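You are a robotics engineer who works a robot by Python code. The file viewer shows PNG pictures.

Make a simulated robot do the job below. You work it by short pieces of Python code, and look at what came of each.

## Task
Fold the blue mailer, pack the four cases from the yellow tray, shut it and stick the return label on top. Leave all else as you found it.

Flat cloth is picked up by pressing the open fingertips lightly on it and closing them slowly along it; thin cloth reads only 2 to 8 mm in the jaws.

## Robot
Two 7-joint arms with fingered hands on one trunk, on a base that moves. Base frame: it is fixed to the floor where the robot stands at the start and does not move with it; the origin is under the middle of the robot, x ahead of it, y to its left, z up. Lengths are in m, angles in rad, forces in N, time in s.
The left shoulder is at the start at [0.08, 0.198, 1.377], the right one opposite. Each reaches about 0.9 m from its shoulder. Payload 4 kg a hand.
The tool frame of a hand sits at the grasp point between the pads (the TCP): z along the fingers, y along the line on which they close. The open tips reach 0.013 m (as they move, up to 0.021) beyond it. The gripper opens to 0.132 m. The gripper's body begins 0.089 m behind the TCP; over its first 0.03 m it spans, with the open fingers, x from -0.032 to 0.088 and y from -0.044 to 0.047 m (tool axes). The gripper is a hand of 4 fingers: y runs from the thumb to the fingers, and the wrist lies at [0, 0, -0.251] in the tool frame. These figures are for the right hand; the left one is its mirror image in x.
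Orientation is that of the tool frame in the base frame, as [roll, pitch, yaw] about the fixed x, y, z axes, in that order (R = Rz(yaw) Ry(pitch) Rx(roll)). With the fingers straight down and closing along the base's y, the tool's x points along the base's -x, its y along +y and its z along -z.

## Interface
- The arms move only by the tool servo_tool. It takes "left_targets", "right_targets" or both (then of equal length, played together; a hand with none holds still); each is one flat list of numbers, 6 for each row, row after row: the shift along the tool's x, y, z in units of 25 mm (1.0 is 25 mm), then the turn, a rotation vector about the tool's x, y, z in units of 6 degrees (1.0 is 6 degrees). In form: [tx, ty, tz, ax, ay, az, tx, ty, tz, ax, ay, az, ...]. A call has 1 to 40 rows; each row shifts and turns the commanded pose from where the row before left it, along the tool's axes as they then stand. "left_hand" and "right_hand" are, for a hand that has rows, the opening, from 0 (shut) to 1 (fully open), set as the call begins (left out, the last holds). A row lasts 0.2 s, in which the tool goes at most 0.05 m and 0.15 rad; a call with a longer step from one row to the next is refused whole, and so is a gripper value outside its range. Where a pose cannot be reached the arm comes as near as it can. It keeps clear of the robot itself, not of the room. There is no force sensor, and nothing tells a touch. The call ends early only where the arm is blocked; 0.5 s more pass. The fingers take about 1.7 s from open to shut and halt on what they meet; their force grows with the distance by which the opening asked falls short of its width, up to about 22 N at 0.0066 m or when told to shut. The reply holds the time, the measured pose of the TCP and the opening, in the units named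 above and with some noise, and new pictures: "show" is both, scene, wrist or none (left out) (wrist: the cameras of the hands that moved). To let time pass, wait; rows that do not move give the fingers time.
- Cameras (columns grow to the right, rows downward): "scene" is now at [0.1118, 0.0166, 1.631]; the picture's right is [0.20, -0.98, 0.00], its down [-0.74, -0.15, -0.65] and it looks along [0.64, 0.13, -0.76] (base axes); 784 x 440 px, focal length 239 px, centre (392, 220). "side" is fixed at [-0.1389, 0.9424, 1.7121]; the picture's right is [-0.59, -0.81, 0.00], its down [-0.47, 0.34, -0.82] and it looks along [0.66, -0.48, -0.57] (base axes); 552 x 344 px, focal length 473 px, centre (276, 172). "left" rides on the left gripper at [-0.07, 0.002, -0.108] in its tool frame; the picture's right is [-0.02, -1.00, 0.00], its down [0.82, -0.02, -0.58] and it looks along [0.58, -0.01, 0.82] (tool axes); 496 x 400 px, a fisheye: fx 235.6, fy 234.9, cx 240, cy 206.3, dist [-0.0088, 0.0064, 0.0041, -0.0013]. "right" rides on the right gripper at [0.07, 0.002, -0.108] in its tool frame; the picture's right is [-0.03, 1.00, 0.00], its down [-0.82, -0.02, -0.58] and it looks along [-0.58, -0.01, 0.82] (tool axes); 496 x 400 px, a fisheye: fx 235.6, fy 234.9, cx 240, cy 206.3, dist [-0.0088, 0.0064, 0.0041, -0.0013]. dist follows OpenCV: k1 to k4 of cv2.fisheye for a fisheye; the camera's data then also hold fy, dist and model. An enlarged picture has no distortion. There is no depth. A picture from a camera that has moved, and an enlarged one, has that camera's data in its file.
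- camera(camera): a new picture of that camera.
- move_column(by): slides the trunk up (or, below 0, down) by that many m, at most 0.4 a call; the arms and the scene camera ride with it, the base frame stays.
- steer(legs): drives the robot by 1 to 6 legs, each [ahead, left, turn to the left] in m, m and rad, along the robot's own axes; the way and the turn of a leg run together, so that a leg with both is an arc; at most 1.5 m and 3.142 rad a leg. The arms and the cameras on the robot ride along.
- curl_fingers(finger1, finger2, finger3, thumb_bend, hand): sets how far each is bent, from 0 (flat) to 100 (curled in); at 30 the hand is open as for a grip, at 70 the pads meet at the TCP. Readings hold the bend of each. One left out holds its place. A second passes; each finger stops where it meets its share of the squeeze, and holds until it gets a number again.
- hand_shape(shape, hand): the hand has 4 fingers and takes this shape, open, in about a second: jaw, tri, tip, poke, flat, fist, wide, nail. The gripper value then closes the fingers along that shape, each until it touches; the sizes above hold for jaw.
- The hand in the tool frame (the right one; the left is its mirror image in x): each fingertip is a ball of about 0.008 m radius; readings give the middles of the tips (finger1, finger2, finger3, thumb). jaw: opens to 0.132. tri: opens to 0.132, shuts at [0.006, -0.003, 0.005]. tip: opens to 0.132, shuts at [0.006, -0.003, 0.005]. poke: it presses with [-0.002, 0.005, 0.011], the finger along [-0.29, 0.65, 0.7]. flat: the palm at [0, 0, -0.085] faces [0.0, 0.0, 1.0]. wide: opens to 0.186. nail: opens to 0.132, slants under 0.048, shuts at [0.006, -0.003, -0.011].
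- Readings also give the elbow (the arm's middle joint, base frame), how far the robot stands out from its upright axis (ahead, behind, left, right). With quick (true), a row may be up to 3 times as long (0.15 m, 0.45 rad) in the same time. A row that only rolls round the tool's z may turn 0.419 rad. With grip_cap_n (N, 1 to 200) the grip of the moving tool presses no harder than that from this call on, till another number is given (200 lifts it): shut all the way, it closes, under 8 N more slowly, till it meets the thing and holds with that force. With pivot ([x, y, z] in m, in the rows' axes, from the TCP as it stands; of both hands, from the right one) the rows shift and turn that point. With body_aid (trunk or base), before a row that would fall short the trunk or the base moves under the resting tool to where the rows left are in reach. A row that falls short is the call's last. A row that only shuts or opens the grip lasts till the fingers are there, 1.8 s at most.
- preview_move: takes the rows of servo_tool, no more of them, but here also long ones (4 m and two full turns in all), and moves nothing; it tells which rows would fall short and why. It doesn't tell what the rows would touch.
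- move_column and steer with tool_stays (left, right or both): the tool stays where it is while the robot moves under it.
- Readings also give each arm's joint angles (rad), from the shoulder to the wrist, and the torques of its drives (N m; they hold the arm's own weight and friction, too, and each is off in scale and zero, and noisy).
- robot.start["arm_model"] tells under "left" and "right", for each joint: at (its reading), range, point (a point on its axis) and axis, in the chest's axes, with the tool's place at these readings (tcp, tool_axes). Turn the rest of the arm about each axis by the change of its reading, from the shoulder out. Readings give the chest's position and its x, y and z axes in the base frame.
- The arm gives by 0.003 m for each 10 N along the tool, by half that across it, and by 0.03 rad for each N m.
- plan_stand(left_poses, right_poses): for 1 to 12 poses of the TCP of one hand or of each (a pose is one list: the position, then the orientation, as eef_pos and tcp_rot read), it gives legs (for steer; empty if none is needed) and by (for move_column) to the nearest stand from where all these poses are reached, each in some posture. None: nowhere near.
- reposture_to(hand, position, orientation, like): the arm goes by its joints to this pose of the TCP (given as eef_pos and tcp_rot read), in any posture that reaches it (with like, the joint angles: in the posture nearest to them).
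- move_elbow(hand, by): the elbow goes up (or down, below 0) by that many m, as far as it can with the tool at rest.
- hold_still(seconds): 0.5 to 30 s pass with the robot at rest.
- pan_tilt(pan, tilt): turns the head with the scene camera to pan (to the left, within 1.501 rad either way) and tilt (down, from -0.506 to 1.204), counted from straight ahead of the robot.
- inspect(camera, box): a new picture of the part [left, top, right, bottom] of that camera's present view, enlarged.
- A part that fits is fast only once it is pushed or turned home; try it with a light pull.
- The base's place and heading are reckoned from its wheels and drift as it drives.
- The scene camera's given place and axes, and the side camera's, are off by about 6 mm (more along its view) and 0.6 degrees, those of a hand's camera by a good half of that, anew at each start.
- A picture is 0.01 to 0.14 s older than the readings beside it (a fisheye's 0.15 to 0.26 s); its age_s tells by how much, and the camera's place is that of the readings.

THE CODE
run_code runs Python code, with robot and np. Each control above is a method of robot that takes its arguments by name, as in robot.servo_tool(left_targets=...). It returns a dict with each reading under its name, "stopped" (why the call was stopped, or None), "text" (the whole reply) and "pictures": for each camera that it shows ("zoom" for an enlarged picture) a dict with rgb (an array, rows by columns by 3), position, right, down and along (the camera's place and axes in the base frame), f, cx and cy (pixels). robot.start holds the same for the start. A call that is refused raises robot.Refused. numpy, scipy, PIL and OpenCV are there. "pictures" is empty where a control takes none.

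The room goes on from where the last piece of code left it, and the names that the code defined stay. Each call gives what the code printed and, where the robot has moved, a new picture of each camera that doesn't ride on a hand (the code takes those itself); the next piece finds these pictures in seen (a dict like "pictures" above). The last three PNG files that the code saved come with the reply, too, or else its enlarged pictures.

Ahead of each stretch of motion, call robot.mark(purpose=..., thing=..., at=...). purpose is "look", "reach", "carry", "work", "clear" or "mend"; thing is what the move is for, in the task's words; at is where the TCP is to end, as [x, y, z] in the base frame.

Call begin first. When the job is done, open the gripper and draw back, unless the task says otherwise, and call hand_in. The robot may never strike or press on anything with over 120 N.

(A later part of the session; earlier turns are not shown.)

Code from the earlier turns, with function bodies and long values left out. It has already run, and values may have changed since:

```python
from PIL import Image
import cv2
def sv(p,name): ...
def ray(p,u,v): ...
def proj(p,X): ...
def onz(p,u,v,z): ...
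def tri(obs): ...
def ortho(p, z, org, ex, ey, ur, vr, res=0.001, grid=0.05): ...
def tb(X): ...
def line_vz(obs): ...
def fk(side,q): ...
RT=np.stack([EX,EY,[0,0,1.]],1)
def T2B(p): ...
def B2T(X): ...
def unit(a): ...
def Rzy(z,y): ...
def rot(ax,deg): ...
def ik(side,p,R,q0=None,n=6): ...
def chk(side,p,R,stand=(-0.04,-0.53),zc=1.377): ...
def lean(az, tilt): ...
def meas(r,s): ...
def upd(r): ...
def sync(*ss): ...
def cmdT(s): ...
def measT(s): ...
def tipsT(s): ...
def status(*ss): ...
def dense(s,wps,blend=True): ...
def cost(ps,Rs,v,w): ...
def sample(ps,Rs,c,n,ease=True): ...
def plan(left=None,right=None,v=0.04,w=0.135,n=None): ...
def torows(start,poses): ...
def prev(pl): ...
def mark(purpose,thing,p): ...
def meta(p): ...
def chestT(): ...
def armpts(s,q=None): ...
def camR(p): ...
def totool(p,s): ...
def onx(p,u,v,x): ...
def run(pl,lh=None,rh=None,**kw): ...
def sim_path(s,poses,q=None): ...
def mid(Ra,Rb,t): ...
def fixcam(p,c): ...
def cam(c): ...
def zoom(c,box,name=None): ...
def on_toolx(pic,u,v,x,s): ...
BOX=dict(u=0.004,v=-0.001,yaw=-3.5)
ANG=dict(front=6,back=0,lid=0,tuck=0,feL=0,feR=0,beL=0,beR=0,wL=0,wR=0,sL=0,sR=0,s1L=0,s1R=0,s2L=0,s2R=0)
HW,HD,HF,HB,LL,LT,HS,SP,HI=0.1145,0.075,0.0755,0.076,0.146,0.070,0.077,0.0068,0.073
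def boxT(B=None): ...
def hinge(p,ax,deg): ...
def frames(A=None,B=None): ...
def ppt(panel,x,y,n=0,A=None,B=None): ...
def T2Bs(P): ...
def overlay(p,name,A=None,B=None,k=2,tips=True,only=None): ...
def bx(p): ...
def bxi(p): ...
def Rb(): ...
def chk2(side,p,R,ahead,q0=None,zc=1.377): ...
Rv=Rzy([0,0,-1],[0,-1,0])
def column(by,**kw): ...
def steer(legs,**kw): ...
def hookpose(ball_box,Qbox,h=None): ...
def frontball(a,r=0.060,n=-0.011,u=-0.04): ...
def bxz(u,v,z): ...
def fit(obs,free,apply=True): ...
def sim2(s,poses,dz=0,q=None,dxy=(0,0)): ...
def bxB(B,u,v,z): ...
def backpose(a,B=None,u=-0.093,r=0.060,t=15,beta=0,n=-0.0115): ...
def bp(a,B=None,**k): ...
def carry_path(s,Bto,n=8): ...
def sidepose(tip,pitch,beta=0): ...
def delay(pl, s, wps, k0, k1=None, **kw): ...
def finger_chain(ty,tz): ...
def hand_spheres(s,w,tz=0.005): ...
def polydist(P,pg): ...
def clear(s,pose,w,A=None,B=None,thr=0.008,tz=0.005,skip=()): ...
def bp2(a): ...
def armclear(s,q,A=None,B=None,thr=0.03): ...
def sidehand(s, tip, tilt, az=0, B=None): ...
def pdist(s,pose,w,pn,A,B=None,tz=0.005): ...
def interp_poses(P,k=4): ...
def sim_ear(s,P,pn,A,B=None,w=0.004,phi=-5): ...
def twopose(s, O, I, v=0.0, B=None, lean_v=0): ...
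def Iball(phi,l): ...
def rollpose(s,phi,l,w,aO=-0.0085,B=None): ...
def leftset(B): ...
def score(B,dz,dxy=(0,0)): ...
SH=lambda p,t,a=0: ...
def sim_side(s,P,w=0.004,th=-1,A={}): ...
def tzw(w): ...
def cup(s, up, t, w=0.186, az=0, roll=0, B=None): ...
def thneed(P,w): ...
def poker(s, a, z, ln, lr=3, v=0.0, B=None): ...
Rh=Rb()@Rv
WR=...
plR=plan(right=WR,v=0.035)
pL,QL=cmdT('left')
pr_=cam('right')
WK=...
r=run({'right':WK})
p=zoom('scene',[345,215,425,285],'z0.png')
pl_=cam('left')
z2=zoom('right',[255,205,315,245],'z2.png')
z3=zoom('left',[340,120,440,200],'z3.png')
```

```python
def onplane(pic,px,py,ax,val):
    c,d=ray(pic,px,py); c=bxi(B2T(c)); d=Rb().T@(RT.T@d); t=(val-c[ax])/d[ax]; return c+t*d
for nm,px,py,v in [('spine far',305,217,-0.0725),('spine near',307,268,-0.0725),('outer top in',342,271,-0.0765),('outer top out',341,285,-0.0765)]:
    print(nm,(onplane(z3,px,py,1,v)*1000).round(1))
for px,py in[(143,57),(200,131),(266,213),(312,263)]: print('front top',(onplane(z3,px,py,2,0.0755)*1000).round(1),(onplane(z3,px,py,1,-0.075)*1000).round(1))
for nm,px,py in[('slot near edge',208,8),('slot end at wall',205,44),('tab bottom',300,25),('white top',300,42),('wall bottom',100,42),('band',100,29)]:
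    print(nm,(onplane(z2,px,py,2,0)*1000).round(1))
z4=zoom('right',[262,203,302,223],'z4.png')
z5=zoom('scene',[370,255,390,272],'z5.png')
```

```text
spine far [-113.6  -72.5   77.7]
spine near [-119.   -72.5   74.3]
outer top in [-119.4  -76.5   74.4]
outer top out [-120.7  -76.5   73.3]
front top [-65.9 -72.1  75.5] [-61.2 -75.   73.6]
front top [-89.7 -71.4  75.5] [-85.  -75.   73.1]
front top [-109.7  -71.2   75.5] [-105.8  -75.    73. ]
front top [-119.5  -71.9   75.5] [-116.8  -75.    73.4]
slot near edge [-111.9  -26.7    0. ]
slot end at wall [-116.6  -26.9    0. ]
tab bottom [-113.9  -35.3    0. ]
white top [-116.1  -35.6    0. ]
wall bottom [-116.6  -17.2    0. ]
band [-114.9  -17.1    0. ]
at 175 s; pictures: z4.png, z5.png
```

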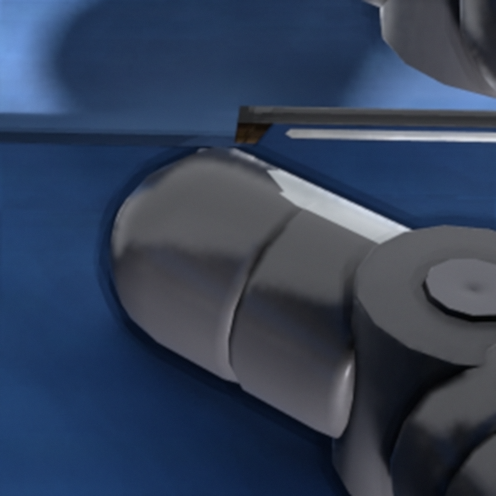

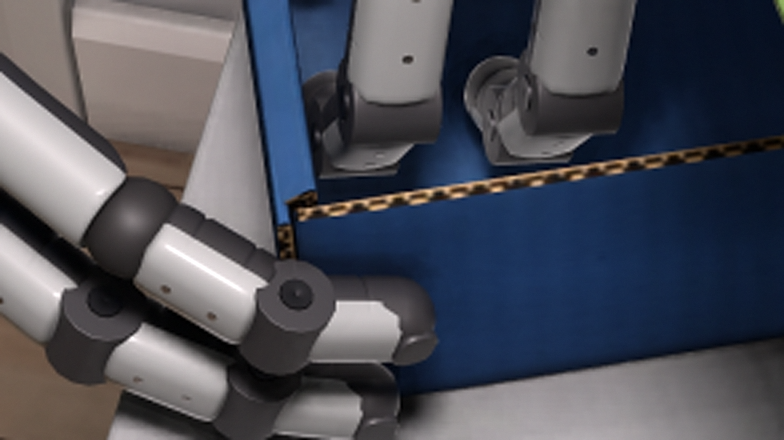

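```python
def twotip(s,N,F,ln=10,B=None):
    # N: near (front) leading tip, F: far (back) leading tip, each (a inward of side crease, v, z)
    g=-1 if s=='right' else 1; f=lambda t: np.array([g*(HW+0.0012-t[0]),t[1],t[2]]); N=f(N);F=f(F)
    y=unit(N-F); x=np.array([1.,0,0]); x=unit(x-(x@y)*y); Q=np.stack([x,y,np.cross(x,y)],1)@rot([0,1,0],g*ln)
    M=boxT(B); Qw=M[:3,:3]@Q; return ((M@np.r_[(N+F)/2,1])[:3]-Qw@np.array([g*0.018,0,0.005]),Qw),np.linalg.norm(N-F)-0.016
S=[twotip('right',(0.009,-0.02,0.034),(0.011,0.032,0.046)),twotip('right',(0.009,-0.018,0.05),(0.012,0.052,0.076)),twotip('right',(0.009,-0.018,0.062),(0.012,0.05,0.096)),twotip('right',(0.009,-0.018,0.062),(-0.0015,0.05,0.096)),twotip('right',(0.009,-0.018,0.053),(-0.0015,0.05,0.087)),twotip('right',(0.009,-0.018,0.042),(-0.0015,0.05,0.076))]
print(cmdT('right')[1].round(2))
for P,w in S: print(bxi(P[0]).round(3),round(w,3),(Rb().T@P[1][:,2]).round(2),clear('right',P,w,thr=0.008))
print(sim2('right',[P for P,w in S]).round(2))
seq=interp_poses([cmdT('right')]+[P for P,w in S],2)[1:]
print(len(seq),prev({'right':seq}))
```

```text
[[ 0.91  0.36 -0.21]
 [ 0.36 -0.93 -0.03]
 [-0.21 -0.05 -0.98]]
[-0.087  0.005  0.042] 0.037 [-0.17  0.23 -0.96] {'feL': ('far+tip', -2), 'beL': ('far-tip', 0), 'sL': ('far+tip', 0), 's2L': ('far+f2', -8)}
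[-0.087  0.016  0.064] 0.059 [-0.17  0.35 -0.92] {'feL': ('far+tip', -2), 'beL': ('far-tip', 2), 'sL': ('far+tip', 1), 's2L': ('far+f2', -8)}
[-0.087  0.015  0.08 ] 0.06 [-0.17  0.45 -0.88] {'feL': ('far+tip', -2), 'sL': ('far+tip', 1), 's2L': ('far+f2', -8)}
[-0.094  0.017  0.082] 0.061 [-0.17  0.42 -0.89] {'lid': ('cam-f2', 8), 'feL': ('far+tip', -2), 'wL': ('far-f2', 7), 'sL': ('far+tip', 1), 's2L': ('far+tip', -8)}
[-0.094  0.017  0.073] 0.061 [-0.17  0.42 -0.89] {'lid': ('cam-f2', 7), 'feL': ('far+tip', -2), 'beL': ('far-tip', 7), 'wL': ('far-f2', 6), 'sL': ('far+tip', 1), 's2L': ('far+tip', -8)}
[-0.094  0.017  0.062] 0.061 [-0.17  0.42 -0.89] {'lid': ('cam-f2', 7), 'feL': ('far+tip', -2), 'beL': ('far-tip', -3), 'wL': ('far-f2', 6), 'sL': ('far-tip', -8), 's2L': ('far+tip', -8)}
[[ 0.   -0.58  0.38  0.55  0.92  2.64  1.94 -0.39]
 [ 0.   -0.58  0.31  0.59  1.03  2.64  1.87 -0.36]
 [ 0.   -0.6   0.21  0.63  1.15  2.65  1.81 -0.33]
 [ 0.   -0.61  0.24  0.67  1.06  2.64  1.82 -0.5 ]
 [ 0.   -0.61  0.23  0.66  1.06  2.65  1.79 -0.49]
 [ 0.   -0.61  0.23  0.64  1.06  2.67  1.76 -0.48]]
12 every row is in reach
right fingertips at the last pose, as now bent (base frame): [[0.374, 0.68, 0.911], [0.345, 0.7, 0.914], [0.368, 0.729, 0.933], [0.398, 0.708, 0.929]]
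at 175 s; pictures: scene, side
```

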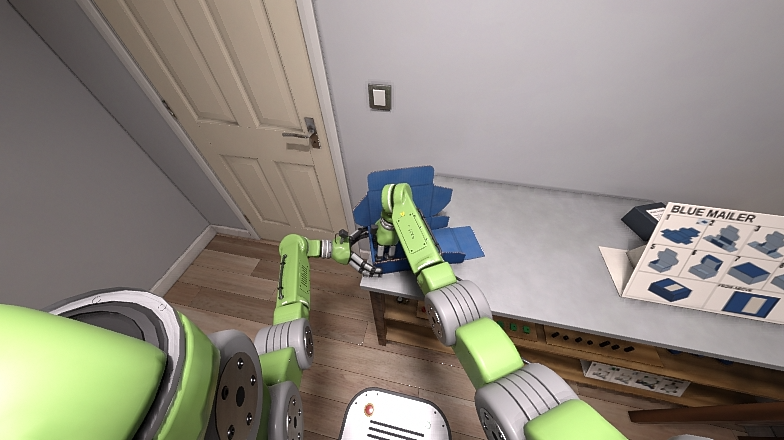

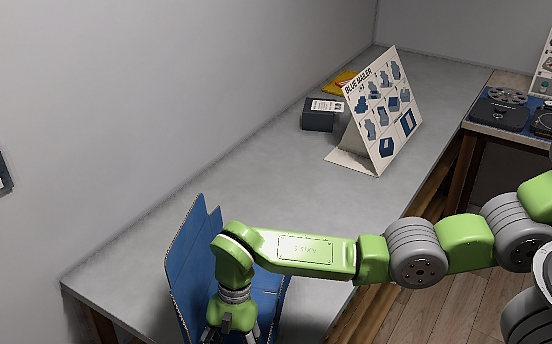

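```python
S=[twotip('right',(0.009,-0.018,0.033),(0.011,0.032,0.05)),twotip('right',(0.009,-0.013,0.044),(0.012,0.053,0.076)),twotip('right',(0.009,-0.012,0.054),(0.012,0.051,0.096)),twotip('right',(0.009,-0.012,0.054),(-0.001,0.051,0.096)),twotip('right',(0.009,-0.012,0.044),(-0.001,0.051,0.086)),twotip('right',(0.009,-0.012,0.034),(-0.001,0.051,0.076))]
for P,w in S: print(bxi(P[0]).round(3),round(w,3),clear('right',P,w,thr=0.008))
Ps=[P for P,w in S]
seq=interp_poses([cmdT('right')]+Ps[:4],2)[1:]+Ps[4:]+[Ps[-1]]
print(len(seq),prev({'right':seq}))
mark('work','blue mailer (press left tabs into their slots)',Ps[-1][0])
r=run({'right':seq},rh=0.455); status()
print([bxi(t).round(4) for t in tipsT('right')])
p=zoom('scene',[345,215,425,285],'z0.png')
z3=zoom('left',[300,100,440,200],'z3.png')
zr=zoom('right',[130,150,370,330],'zr.png')
```

```text
[-0.087  0.006  0.043] 0.037 {'front': ('cam+f0', 8), 'feL': ('far+tip', -2), 'beL': ('far-tip', 0), 'sL': ('far+tip', 0), 's2L': ('far+f2', -8)}
[-0.087  0.019  0.061] 0.057 {'feL': ('far+tip', -2), 'beL': ('far-tip', 2), 'sL': ('far+tip', 1), 's2L': ('far+f2', -8)}
[-0.087  0.018  0.076] 0.06 {'feL': ('far+tip', -2), 'sL': ('far+tip', 1), 's2L': ('far+f2', -8)}
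[-0.093  0.021  0.078] 0.06 {'feL': ('far+tip', -2), 'sL': ('far+tip', 1), 's2L': ('far+tip', -8)}
[-0.093  0.021  0.068] 0.06 {'feL': ('far+tip', -2), 'beL': ('far-tip', 6), 'sL': ('far+tip', 1), 's2L': ('far+tip', -8)}
[-0.093  0.021  0.058] 0.06 {'feL': ('far+tip', -2), 'beL': ('far-tip', -4), 'wL': ('far-f2', 8), 'sL': ('far-tip', -8), 's2L': ('far+tip', -8)}
11 every row is in reach
right fingertips at the last pose, as now bent (base frame): [[0.378, 0.683, 0.906], [0.348, 0.704, 0.908], [0.37, 0.73, 0.931], [0.4, 0.709, 0.928]]
t 177.9 stopped None
left p [-0.4285 -0.1125  0.0371] err mm [-4.1 -0.4  1.5] rot err deg [-0.3 -0.  -0.2] w 0.163 wide [15.0, 23.0, 25.0, 1.0]
  q [0.459, -0.075, 0.749, 0.763, 1.885, -1.953, 0.492] tq [-3.21, 3.74, 8.05, 5.32, 1.77, -0.15, -0.32]
  tips [[-0.4598, -0.0288, 0.0548], [-0.465, -0.0394, 0.0196], [-0.404, -0.189, 0.02], [-0.3959, -0.1916, 0.0564]]
right p [-0.4251 -0.0928  0.0726] err mm [ 2.3 -2.7  6.8] rot err deg [0.6 0.1 0.7] w 0.0594 jaw [52.0, 55.0, 50.0, 52.0]
  q [-0.614, 0.11, 0.677, 1.147, 2.714, 1.595, -0.428] tq [-4.85, 11.56, 7.21, 4.93, 1.99, 0.25, 0.38]
  tips [[-0.3954, -0.1073, 0.046], [-0.4276, -0.1244, 0.0518], [-0.4598, -0.0712, 0.0931], [-0.4272, -0.0525, 0.0888]]
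[array([-0.0697, -0.0071,  0.038 ]), array([-0.1059, -0.0113,  0.0438]), array([-0.1167,  0.0499,  0.0851]), array([-0.0795,  0.0556,  0.0808])]
at 178 s; pictures: scene, side, z0.png, z3.png, zr.png
```

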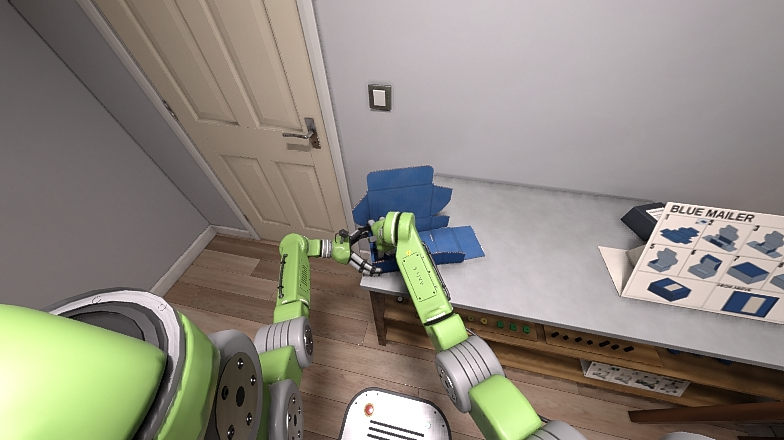

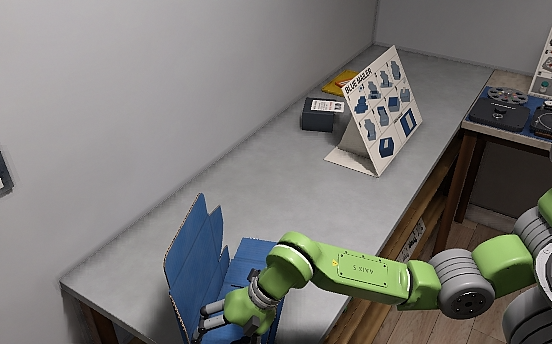

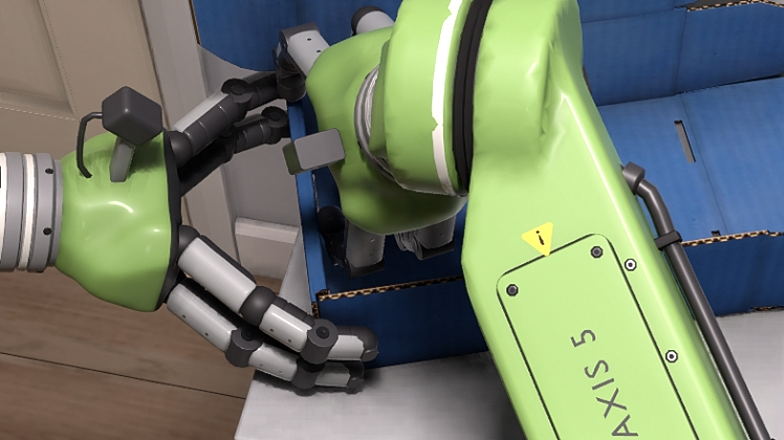

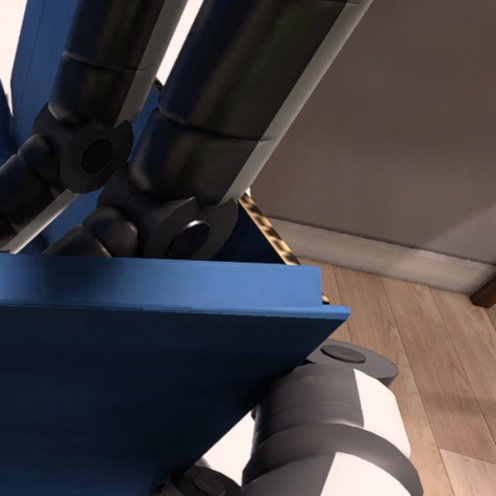

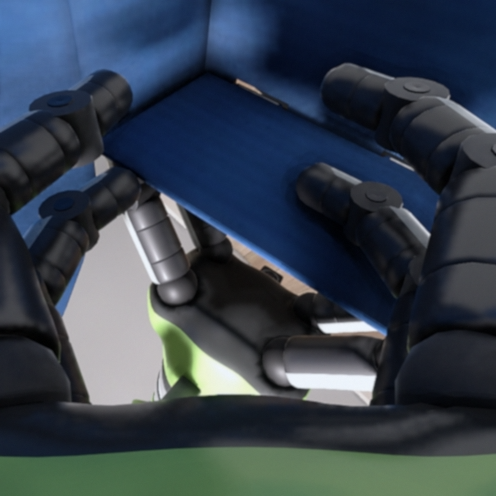

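```python
print([k for k in r.keys()]); print(r['text'][-300:])
for nm,px,py,v in [('spine far',320,267,-0.0725),('spine near',323,305,-0.0725),('outer top in',349,308,-0.0765),('outer top out',348,319,-0.0765)]:
    print(nm,(onplane(z3,px,py,1,v)*1000).round(1))
z1=zoom('right',[232,175,282,215],'z1.png')
z2=zoom('right',[298,205,348,245],'z2.png')
z5=zoom('scene',[370,255,390,272],'z5.png')
```

```text
['stopped', 'text', 'time', 'left_eef_pos', 'left_tcp_rot', 'left_grip_width', 'left_shape', 'left_bend', 'left_fingertips', 'left_joint angles', 'left_joint torques', 'left_elbow', 'right_eef_pos', 'right_tcp_rot', 'right_grip_width', 'right_shape', 'right_bend', 'right_fingertips', 'right_joint angles', 'right_joint torques', 'right_elbow', "right joints allow a turn about the tool's z of", 'trunk travel left (down, up)', 'robot x, y, heading', 'stands out', 'chest position', 'chest axes', 'head pan, tilt', 'pictures']
18]
trunk travel left (down, up): [-0.733, 0.107]
robot x, y, heading: [-0.0944, 0.3496, 0.371]
stands out: [0.641, 0.275, 0.437, 0.292]
chest position: [-0.0961, 0.3482, 1.3215]
chest axes: [[0.9316, 0.3634, -0.0004], [-0.3634, 0.9316, -0.0003], [0.0003, 0.0004, 1.0]]
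head pan, tilt: [0.197, 0.857]
spine far [-113.5  -72.5   76.4]
spine near [-119.   -72.5   73.2]
outer top in [-119.4  -76.5   73.1]
outer top out [-120.7  -76.5   72. ]
at 178 s; pictures: z1.png, z2.png, z5.png
```

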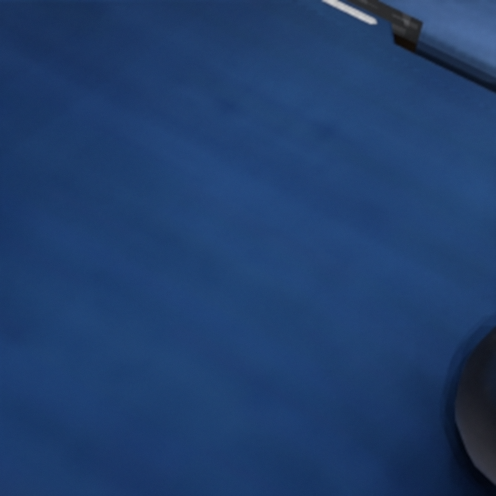

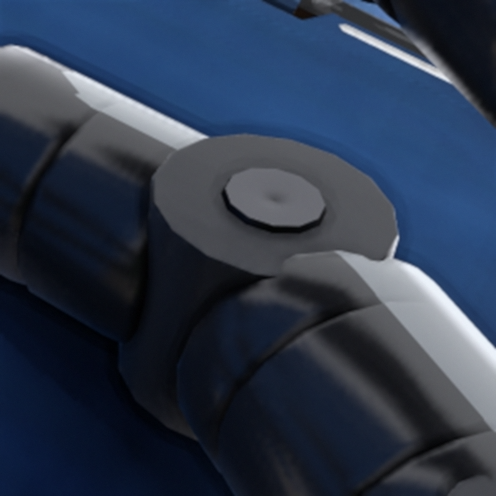

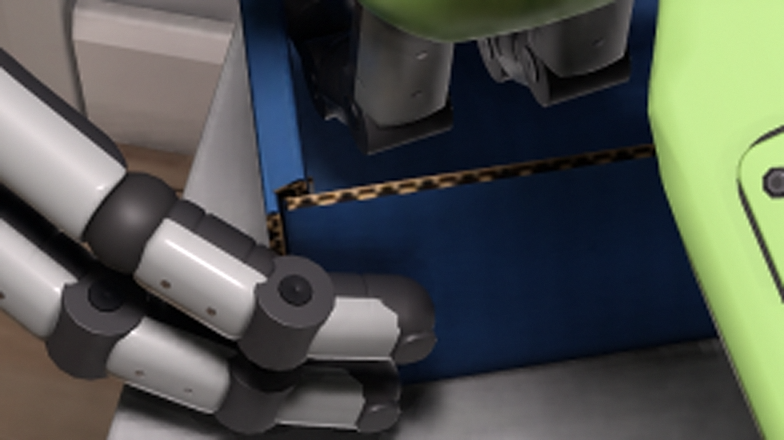

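```python
X=T2B(bx([-0.114,0.04,0])); pr_=cam('right'); c=proj(pr_,X); print(c)
z1=zoom('right',[c[0]-22,c[1]-22,c[0]+22,c[1]+22],None)
Image.fromarray(cv2.resize(np.clip((z1['rgb']/255.)**0.7*255,0,255).astype(np.uint8),None,fx=2,fy=2,interpolation=cv2.INTER_CUBIC)).save('z1.png')
print(bxi(B2T(z1['position'])))
z2=zoom('left',[20,130,140,250],None)
Image.fromarray(cv2.resize(np.clip((z2['rgb']/255.)**0.6*255,0,255).astype(np.uint8),None,fx=2,fy=2,interpolation=cv2.INTER_CUBIC)).save('z2.png')
z3=zoom('left',[110,200,250,290],None)
Image.fromarray(cv2.resize(np.clip((z3['rgb']/255.)**0.5*255,0,255).astype(np.uint8),None,fx=2,fy=2,interpolation=cv2.INTER_CUBIC)).save('z3.png')
```

```text
[260.2102 162.3168]
[-0.0025 -0.0273  0.1531]
at 178 s; pictures: z1.png, z2.png, z3.png
```

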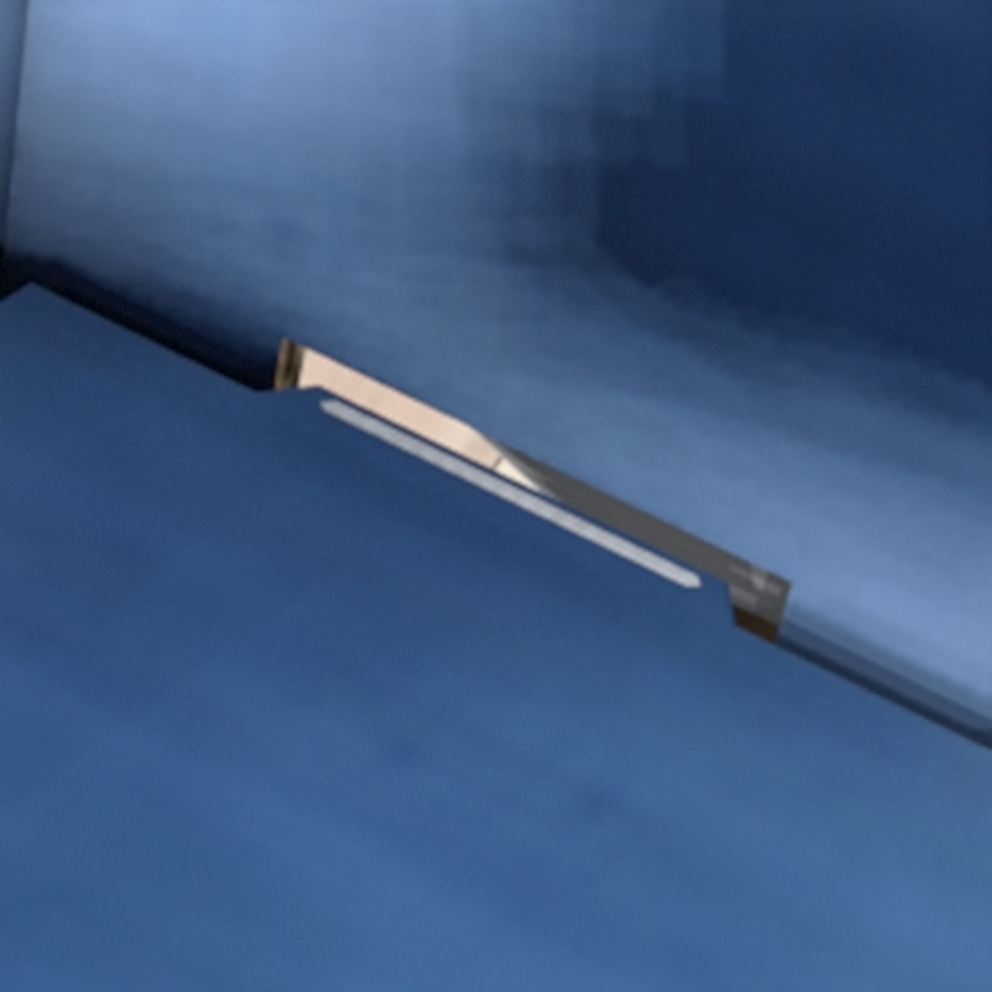

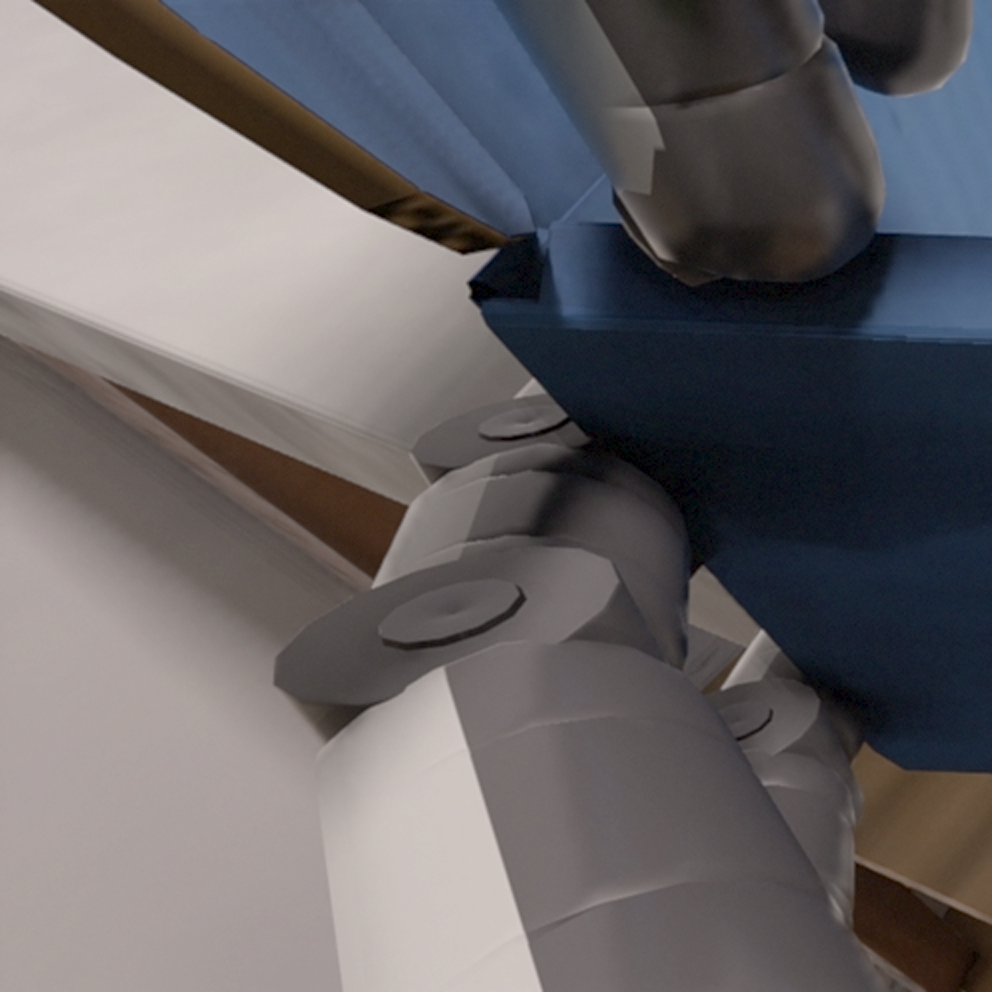

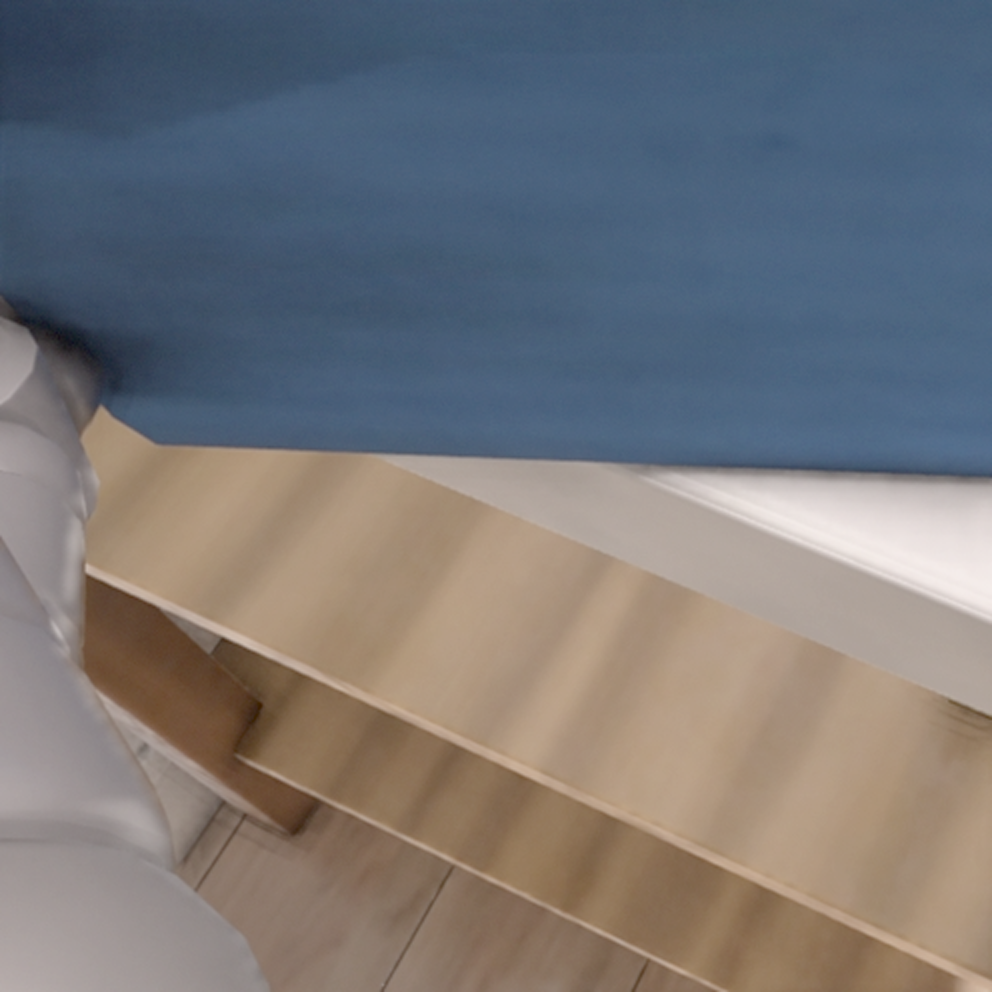

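```python
for nm,px,py,v in [('spine far',550,223,0.0725),('spine near',562,315,0.0725),('outer top',483,308,0.0765)]:
    print(nm,(onplane(z2,px/2,py/2,1,v)*1000).round(1))
for nm,px,py in[('near edge R',790,583),('near edge L',283,338),('far bottom R',780,612),('wall bottom R',777,640),('tab bottom R',730,587),('tab bottom L',320,386),('wall bottom L',262,391),('wall corner',33,282)]:
    print(nm,(onplane(z1,px/2,py/2,2,0)*1000).round(1))
ps_=cam('scene'); c=proj(ps_,T2B(bx([0.108,0.04,0]))); print(c)
z4=zoom('scene',[c[0]-9,c[1]-6,c[0]+9,c[1]+6],'z4.png')
c=proj(pl_,T2B(bx([0.108,0.04,0]))); z5=zoom('left',[c[0]-25,c[1]-25,c[0]+25,c[1]+25],'z5.png')
```

```text
spine far [-110.2   72.5   74.6]
spine near [-115.    72.5   69.3]
outer top [-116.8   76.5   71.1]
near edge R [-110.1   22.9    0. ]
near edge L [-109.7   54.     0. ]
far bottom R [-112.   23.    0.]
wall bottom R [-113.6   22.8    0. ]
tab bottom R [-111.9   26.     0. ]
tab bottom L [-111.4   51.3    0. ]
wall bottom L [-113.3   54.8    0. ]
wall corner [-113.3   70.1    0. ]
[430.4647 237.4787]
at 178 s; pictures: z4.png, z5.png
```

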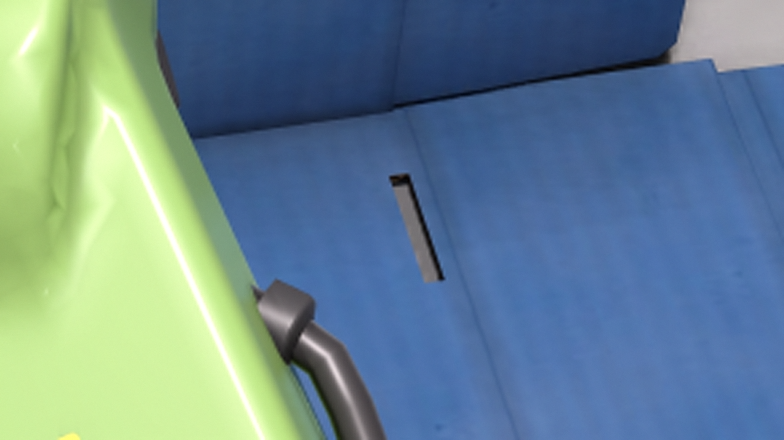

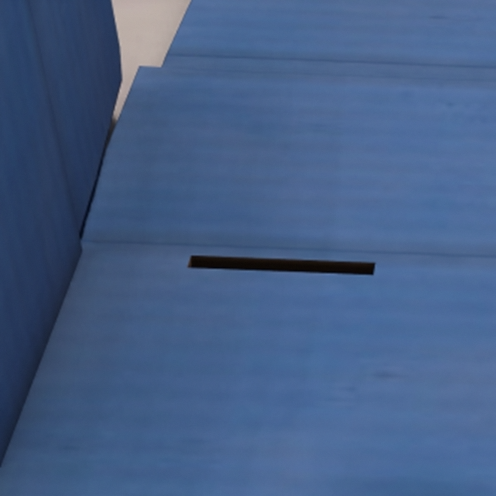

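```python
for nm,px,py in[('a',389,177),('b',409,174),('c',444,279),('d',425,282),('endface bottom',392,187),('far face bottom',424,232),('far edge top',429,231),('crease',424,170),('crease2',462,278),('spine1',717,70),('spine2',748,70)]:
    print(nm,(onplane(z4,px,py,2,0)*1000).round(1))
print(bxi(B2T(z4['position'])))
for nm,px,py in[('near',188,267),('far',191,256),('near2',374,275),('far2',375,263),('crease',190,246),('crease2',375,252),('s1',165,67),('s2',165,56)]:
    print(nm,(onplane(z5,px,py,2,0)*1000).round(1))
```

```text
a [109.8  54.7   0. ]
b [114.6  54.7   0. ]
c [114.1  24.1   0. ]
d [109.5  24.    0. ]
endface bottom [109.7  51.7   0. ]
far face bottom [113.3  37.8   0. ]
far edge top [114.5  37.9   0. ]
crease [118.4  55.2   0. ]
crease2 [118.2  23.6   0. ]
spine1 [196.1  72.1   0. ]
spine2 [203.4  70.8   0. ]
[-0.1254 -0.4579  0.7129]
near [108.   51.5   0. ]
far [112.1  51.5   0. ]
near2 [107.7  20.4   0. ]
far2 [112.2  20.4   0. ]
crease [115.9  52.2  -0. ]
crease2 [116.4  20.7   0. ]
s1 [195.8  67.3   0. ]
s2 [201.6  68.1   0. ]
at 178 s; pictures: none, as the robot has not moved
```

```python
Pa=twotip('right',(0.0105,-0.012,0.028),(0.002,0.051,0.070))[0]; Pb=twotip('right',(0.0105,-0.012,0.022),(0.002,0.051,0.064))[0]
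mark('work','blue mailer (press left tabs into their slots)',Pb[0])
r=run({'right':[Pa,Pb,Pb]}); status()
print([bxi(t).round(4) for t in tipsT('right')])
def gam(z,name,g=0.65): Image.fromarray(cv2.resize(np.clip((z['rgb']/255.)**g*255,0,255).astype(np.uint8),None,fx=2,fy=2,interpolation=cv2.INTER_CUBIC)).save(name)
pr_=cam('right'); c=proj(pr_,T2B(bx([-0.114,0.04,0])))
z1=zoom('right',[c[0]-22,c[1]-22,c[0]+22,c[1]+22],None); gam(z1,'z1.png')
z2=zoom('left',[20,130,140,250],None); gam(z2,'z2.png')
z3=zoom('left',[340,120,440,200],'z3.png')
```

```text
t 179.0 stopped None
left p [-0.4284 -0.1129  0.0373] err mm [-3.9 -0.8  1.7] rot err deg [-0.2  0.   0. ] w 0.1629 wide [15.0, 23.0, 25.0, 1.0]
  q [0.457, -0.072, 0.747, 0.761, 1.883, -1.951, 0.49] tq [-3.18, 3.56, 8.45, 5.67, 1.99, -0.25, -0.26]
  tips [[-0.4598, -0.0293, 0.0551], [-0.465, -0.0398, 0.0199], [-0.4036, -0.1893, 0.0201], [-0.3946, -0.1923, 0.0569]]
right p [-0.4236 -0.0903  0.0685] err mm [ 1.5 -0.8 14.9] rot err deg [1.7 0.9 0.7] w 0.0597 jaw [52.0, 54.0, 50.0, 52.0]
  q [-0.609, 0.096, 0.66, 1.162, 2.738, 1.545, -0.394] tq [-4.35, 4.18, 0.08, -0.3, 1.35, 1.75, 0.37]
  tips [[-0.3948, -0.105, 0.041], [-0.4273, -0.1218, 0.0462], [-0.4575, -0.0685, 0.0901], [-0.4247, -0.0503, 0.0853]]
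[array([-0.0683, -0.0052,  0.033 ]), array([-0.1046, -0.009 ,  0.0382]), array([-0.1135,  0.0515,  0.0821]), array([-0.0764,  0.0567,  0.0773])]
at 179 s; pictures: scene, side, z1.png, z2.png, z3.png
```

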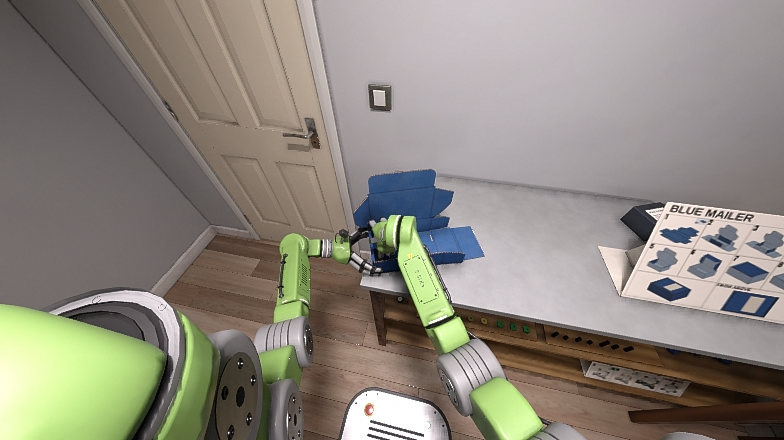

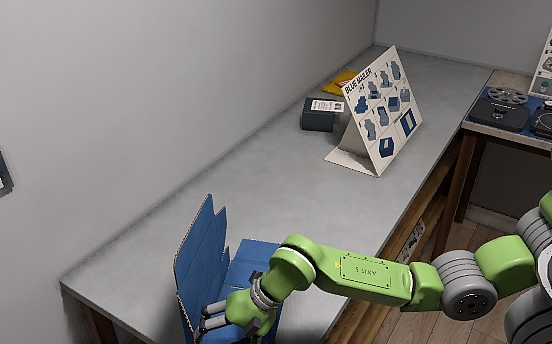

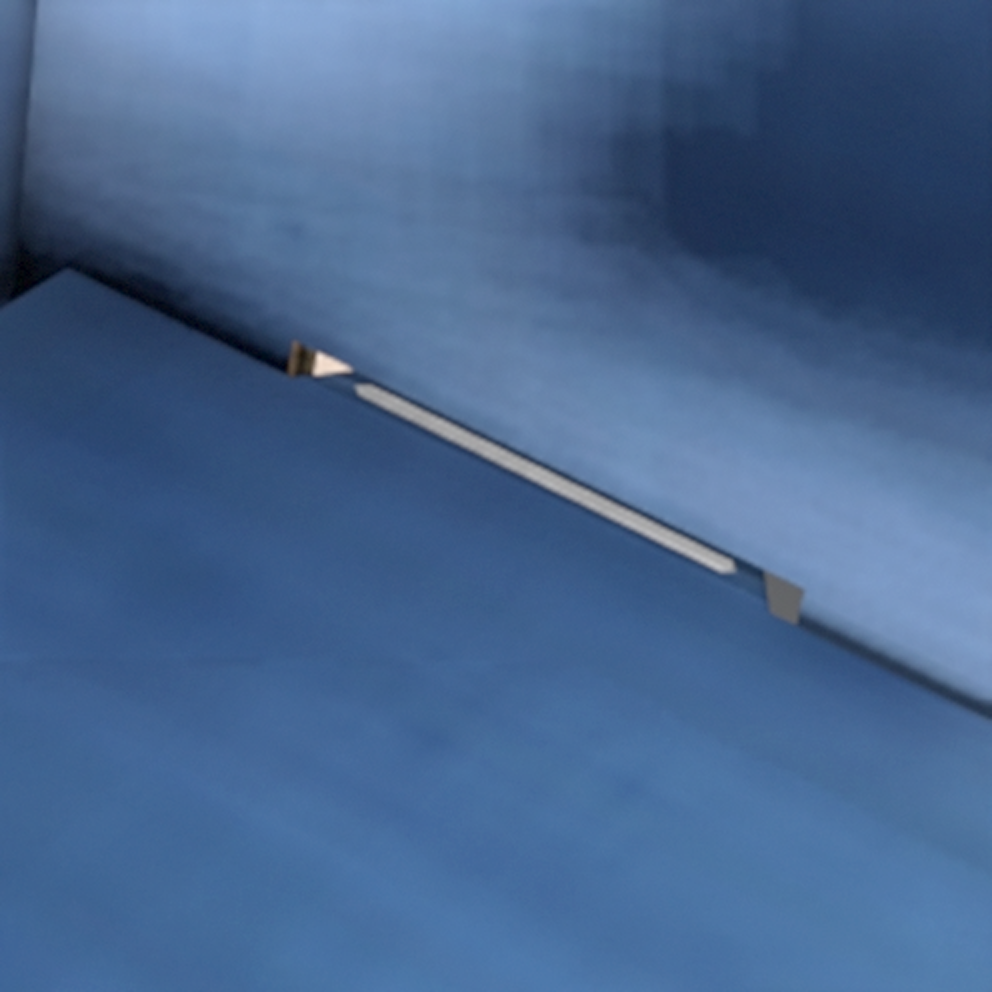

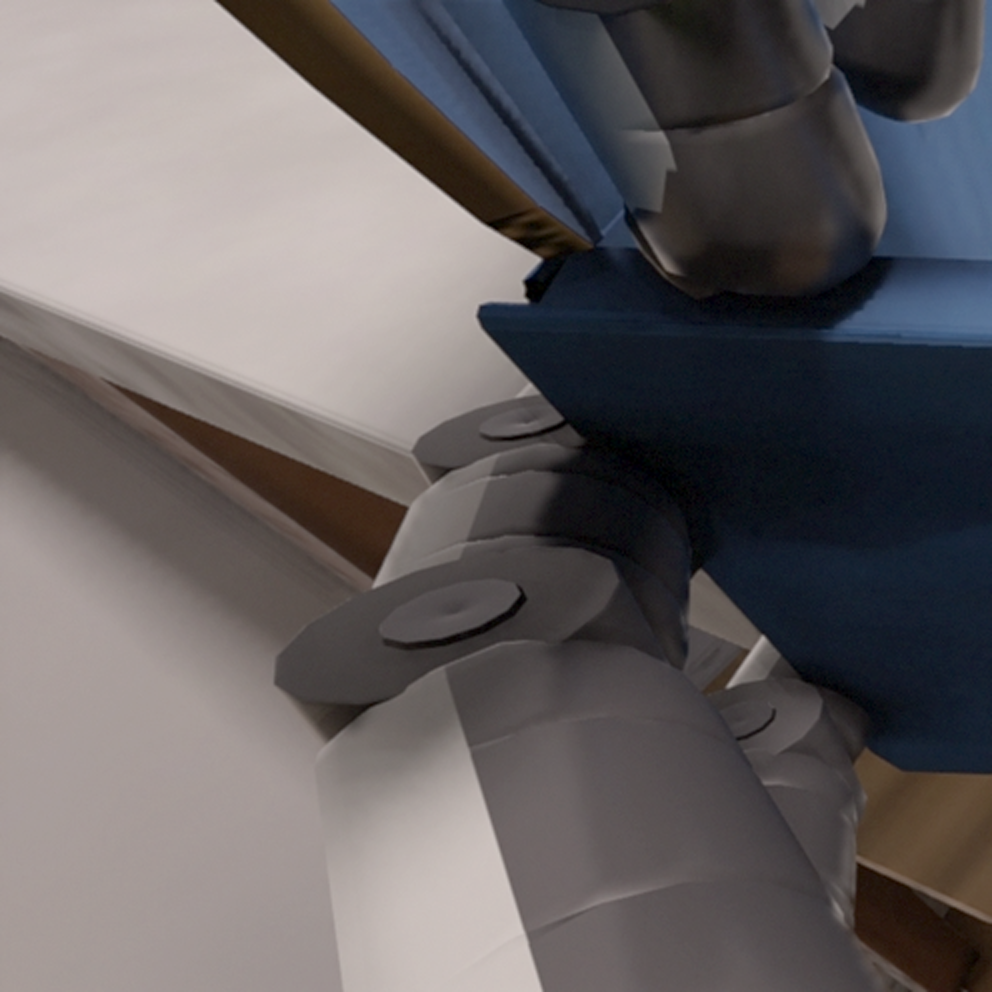

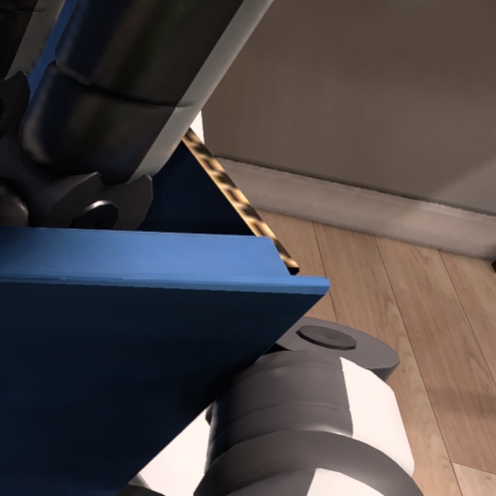

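```python
P1=twotip('right',(0.02,-0.012,0.046),(0.006,0.05,0.089))[0]
P2=(bx([-0.055,0.005,0.10]),mid(P1[1],Rb()@rot([1,0,0],20)@rot([0,1,0],18)@Rv,0.5))
P3=(bx([-0.01,-0.005,0.135]),Rb()@rot([1,0,0],18)@rot([0,1,0],22)@Rv)
plR=plan(right=[P1,P2,P3],v=0.03); print(len(plR['right']),prev(plR))
for ps in plR['right']: print(bxi(ps[0]).round(3),clear('right',ps,0.06,{'lid':4},thr=0.008))
mark('clear','blue mailer (left side wall)',P3[0])
r=run(plR); status()
pr_=cam('right'); c=proj(pr_,T2B(bx([-0.11,0.0,0]))); print(c)
z1=zoom('right',[c[0]-75,c[1]-45,c[0]+75,c[1]+75],None); gam(z1,'z1.png')
p=zoom('scene',[320,150,500,290],None); overlay(p,'ov0.png')
z3=zoom('left',[340,120,440,200],'z3.png')
```

```text
6 every row is in reach
right fingertips at the last pose, as now bent (base frame): [[0.396, 0.593, 0.977], [0.373, 0.617, 0.991], [0.426, 0.666, 1.014], [0.45, 0.641, 1.0]]
[-0.087  0.021  0.059] {'lid': ('cam-f2', 6), 'feL': ('far+tip', 5), 'beL': ('far-tip', -2), 'sL': ('far-tip', -4), 's2L': ('far-tip', -5)}
[-0.076  0.016  0.079] {}
[-0.059  0.007  0.096] {}
[-0.04   0.002  0.111] {}
[-0.021 -0.003  0.127] {}
[-0.01  -0.005  0.135] {}
t 180.7 stopped None
left p [-0.4258 -0.1121  0.0359] err mm [-1.4 -0.1  0.3] rot err deg [-0.1 -0.1  0.3] w 0.1629 wide [17.0, 25.0, 24.0, 0.0]
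  q [0.454, -0.089, 0.756, 0.777, 1.881, -1.941, 0.49] tq [-0.38, 4.96, 8.25, 5.04, 0.55, -0.06, -0.29]
  tips [[-0.4567, -0.0302, 0.0532], [-0.4604, -0.0397, 0.0181], [-0.4005, -0.1894, 0.0188], [-0.3918, -0.192, 0.0547]]
right p [-0.3419 -0.086   0.145 ] err mm [-1.4 -2.2  2. ] rot err deg [ 0.1  0.1 -0.1] w 0.06 jaw [52.0, 52.0, 52.0, 52.0]
  q [-0.332, 0.211, 0.846, 1.018, 2.775, 2.19, -0.733] tq [-0.25, 15.88, 11.44, 7.82, 0.31, -0.06, -0.02]
  tips [[-0.3161, -0.1108, 0.1223], [-0.3463, -0.1263, 0.1348], [-0.3721, -0.0592, 0.1593], [-0.3413, -0.0425, 0.1457]]
[271.8555 152.5672]
at 181 s; pictures: scene, side, z1.png, ov0.png, z3.png
```

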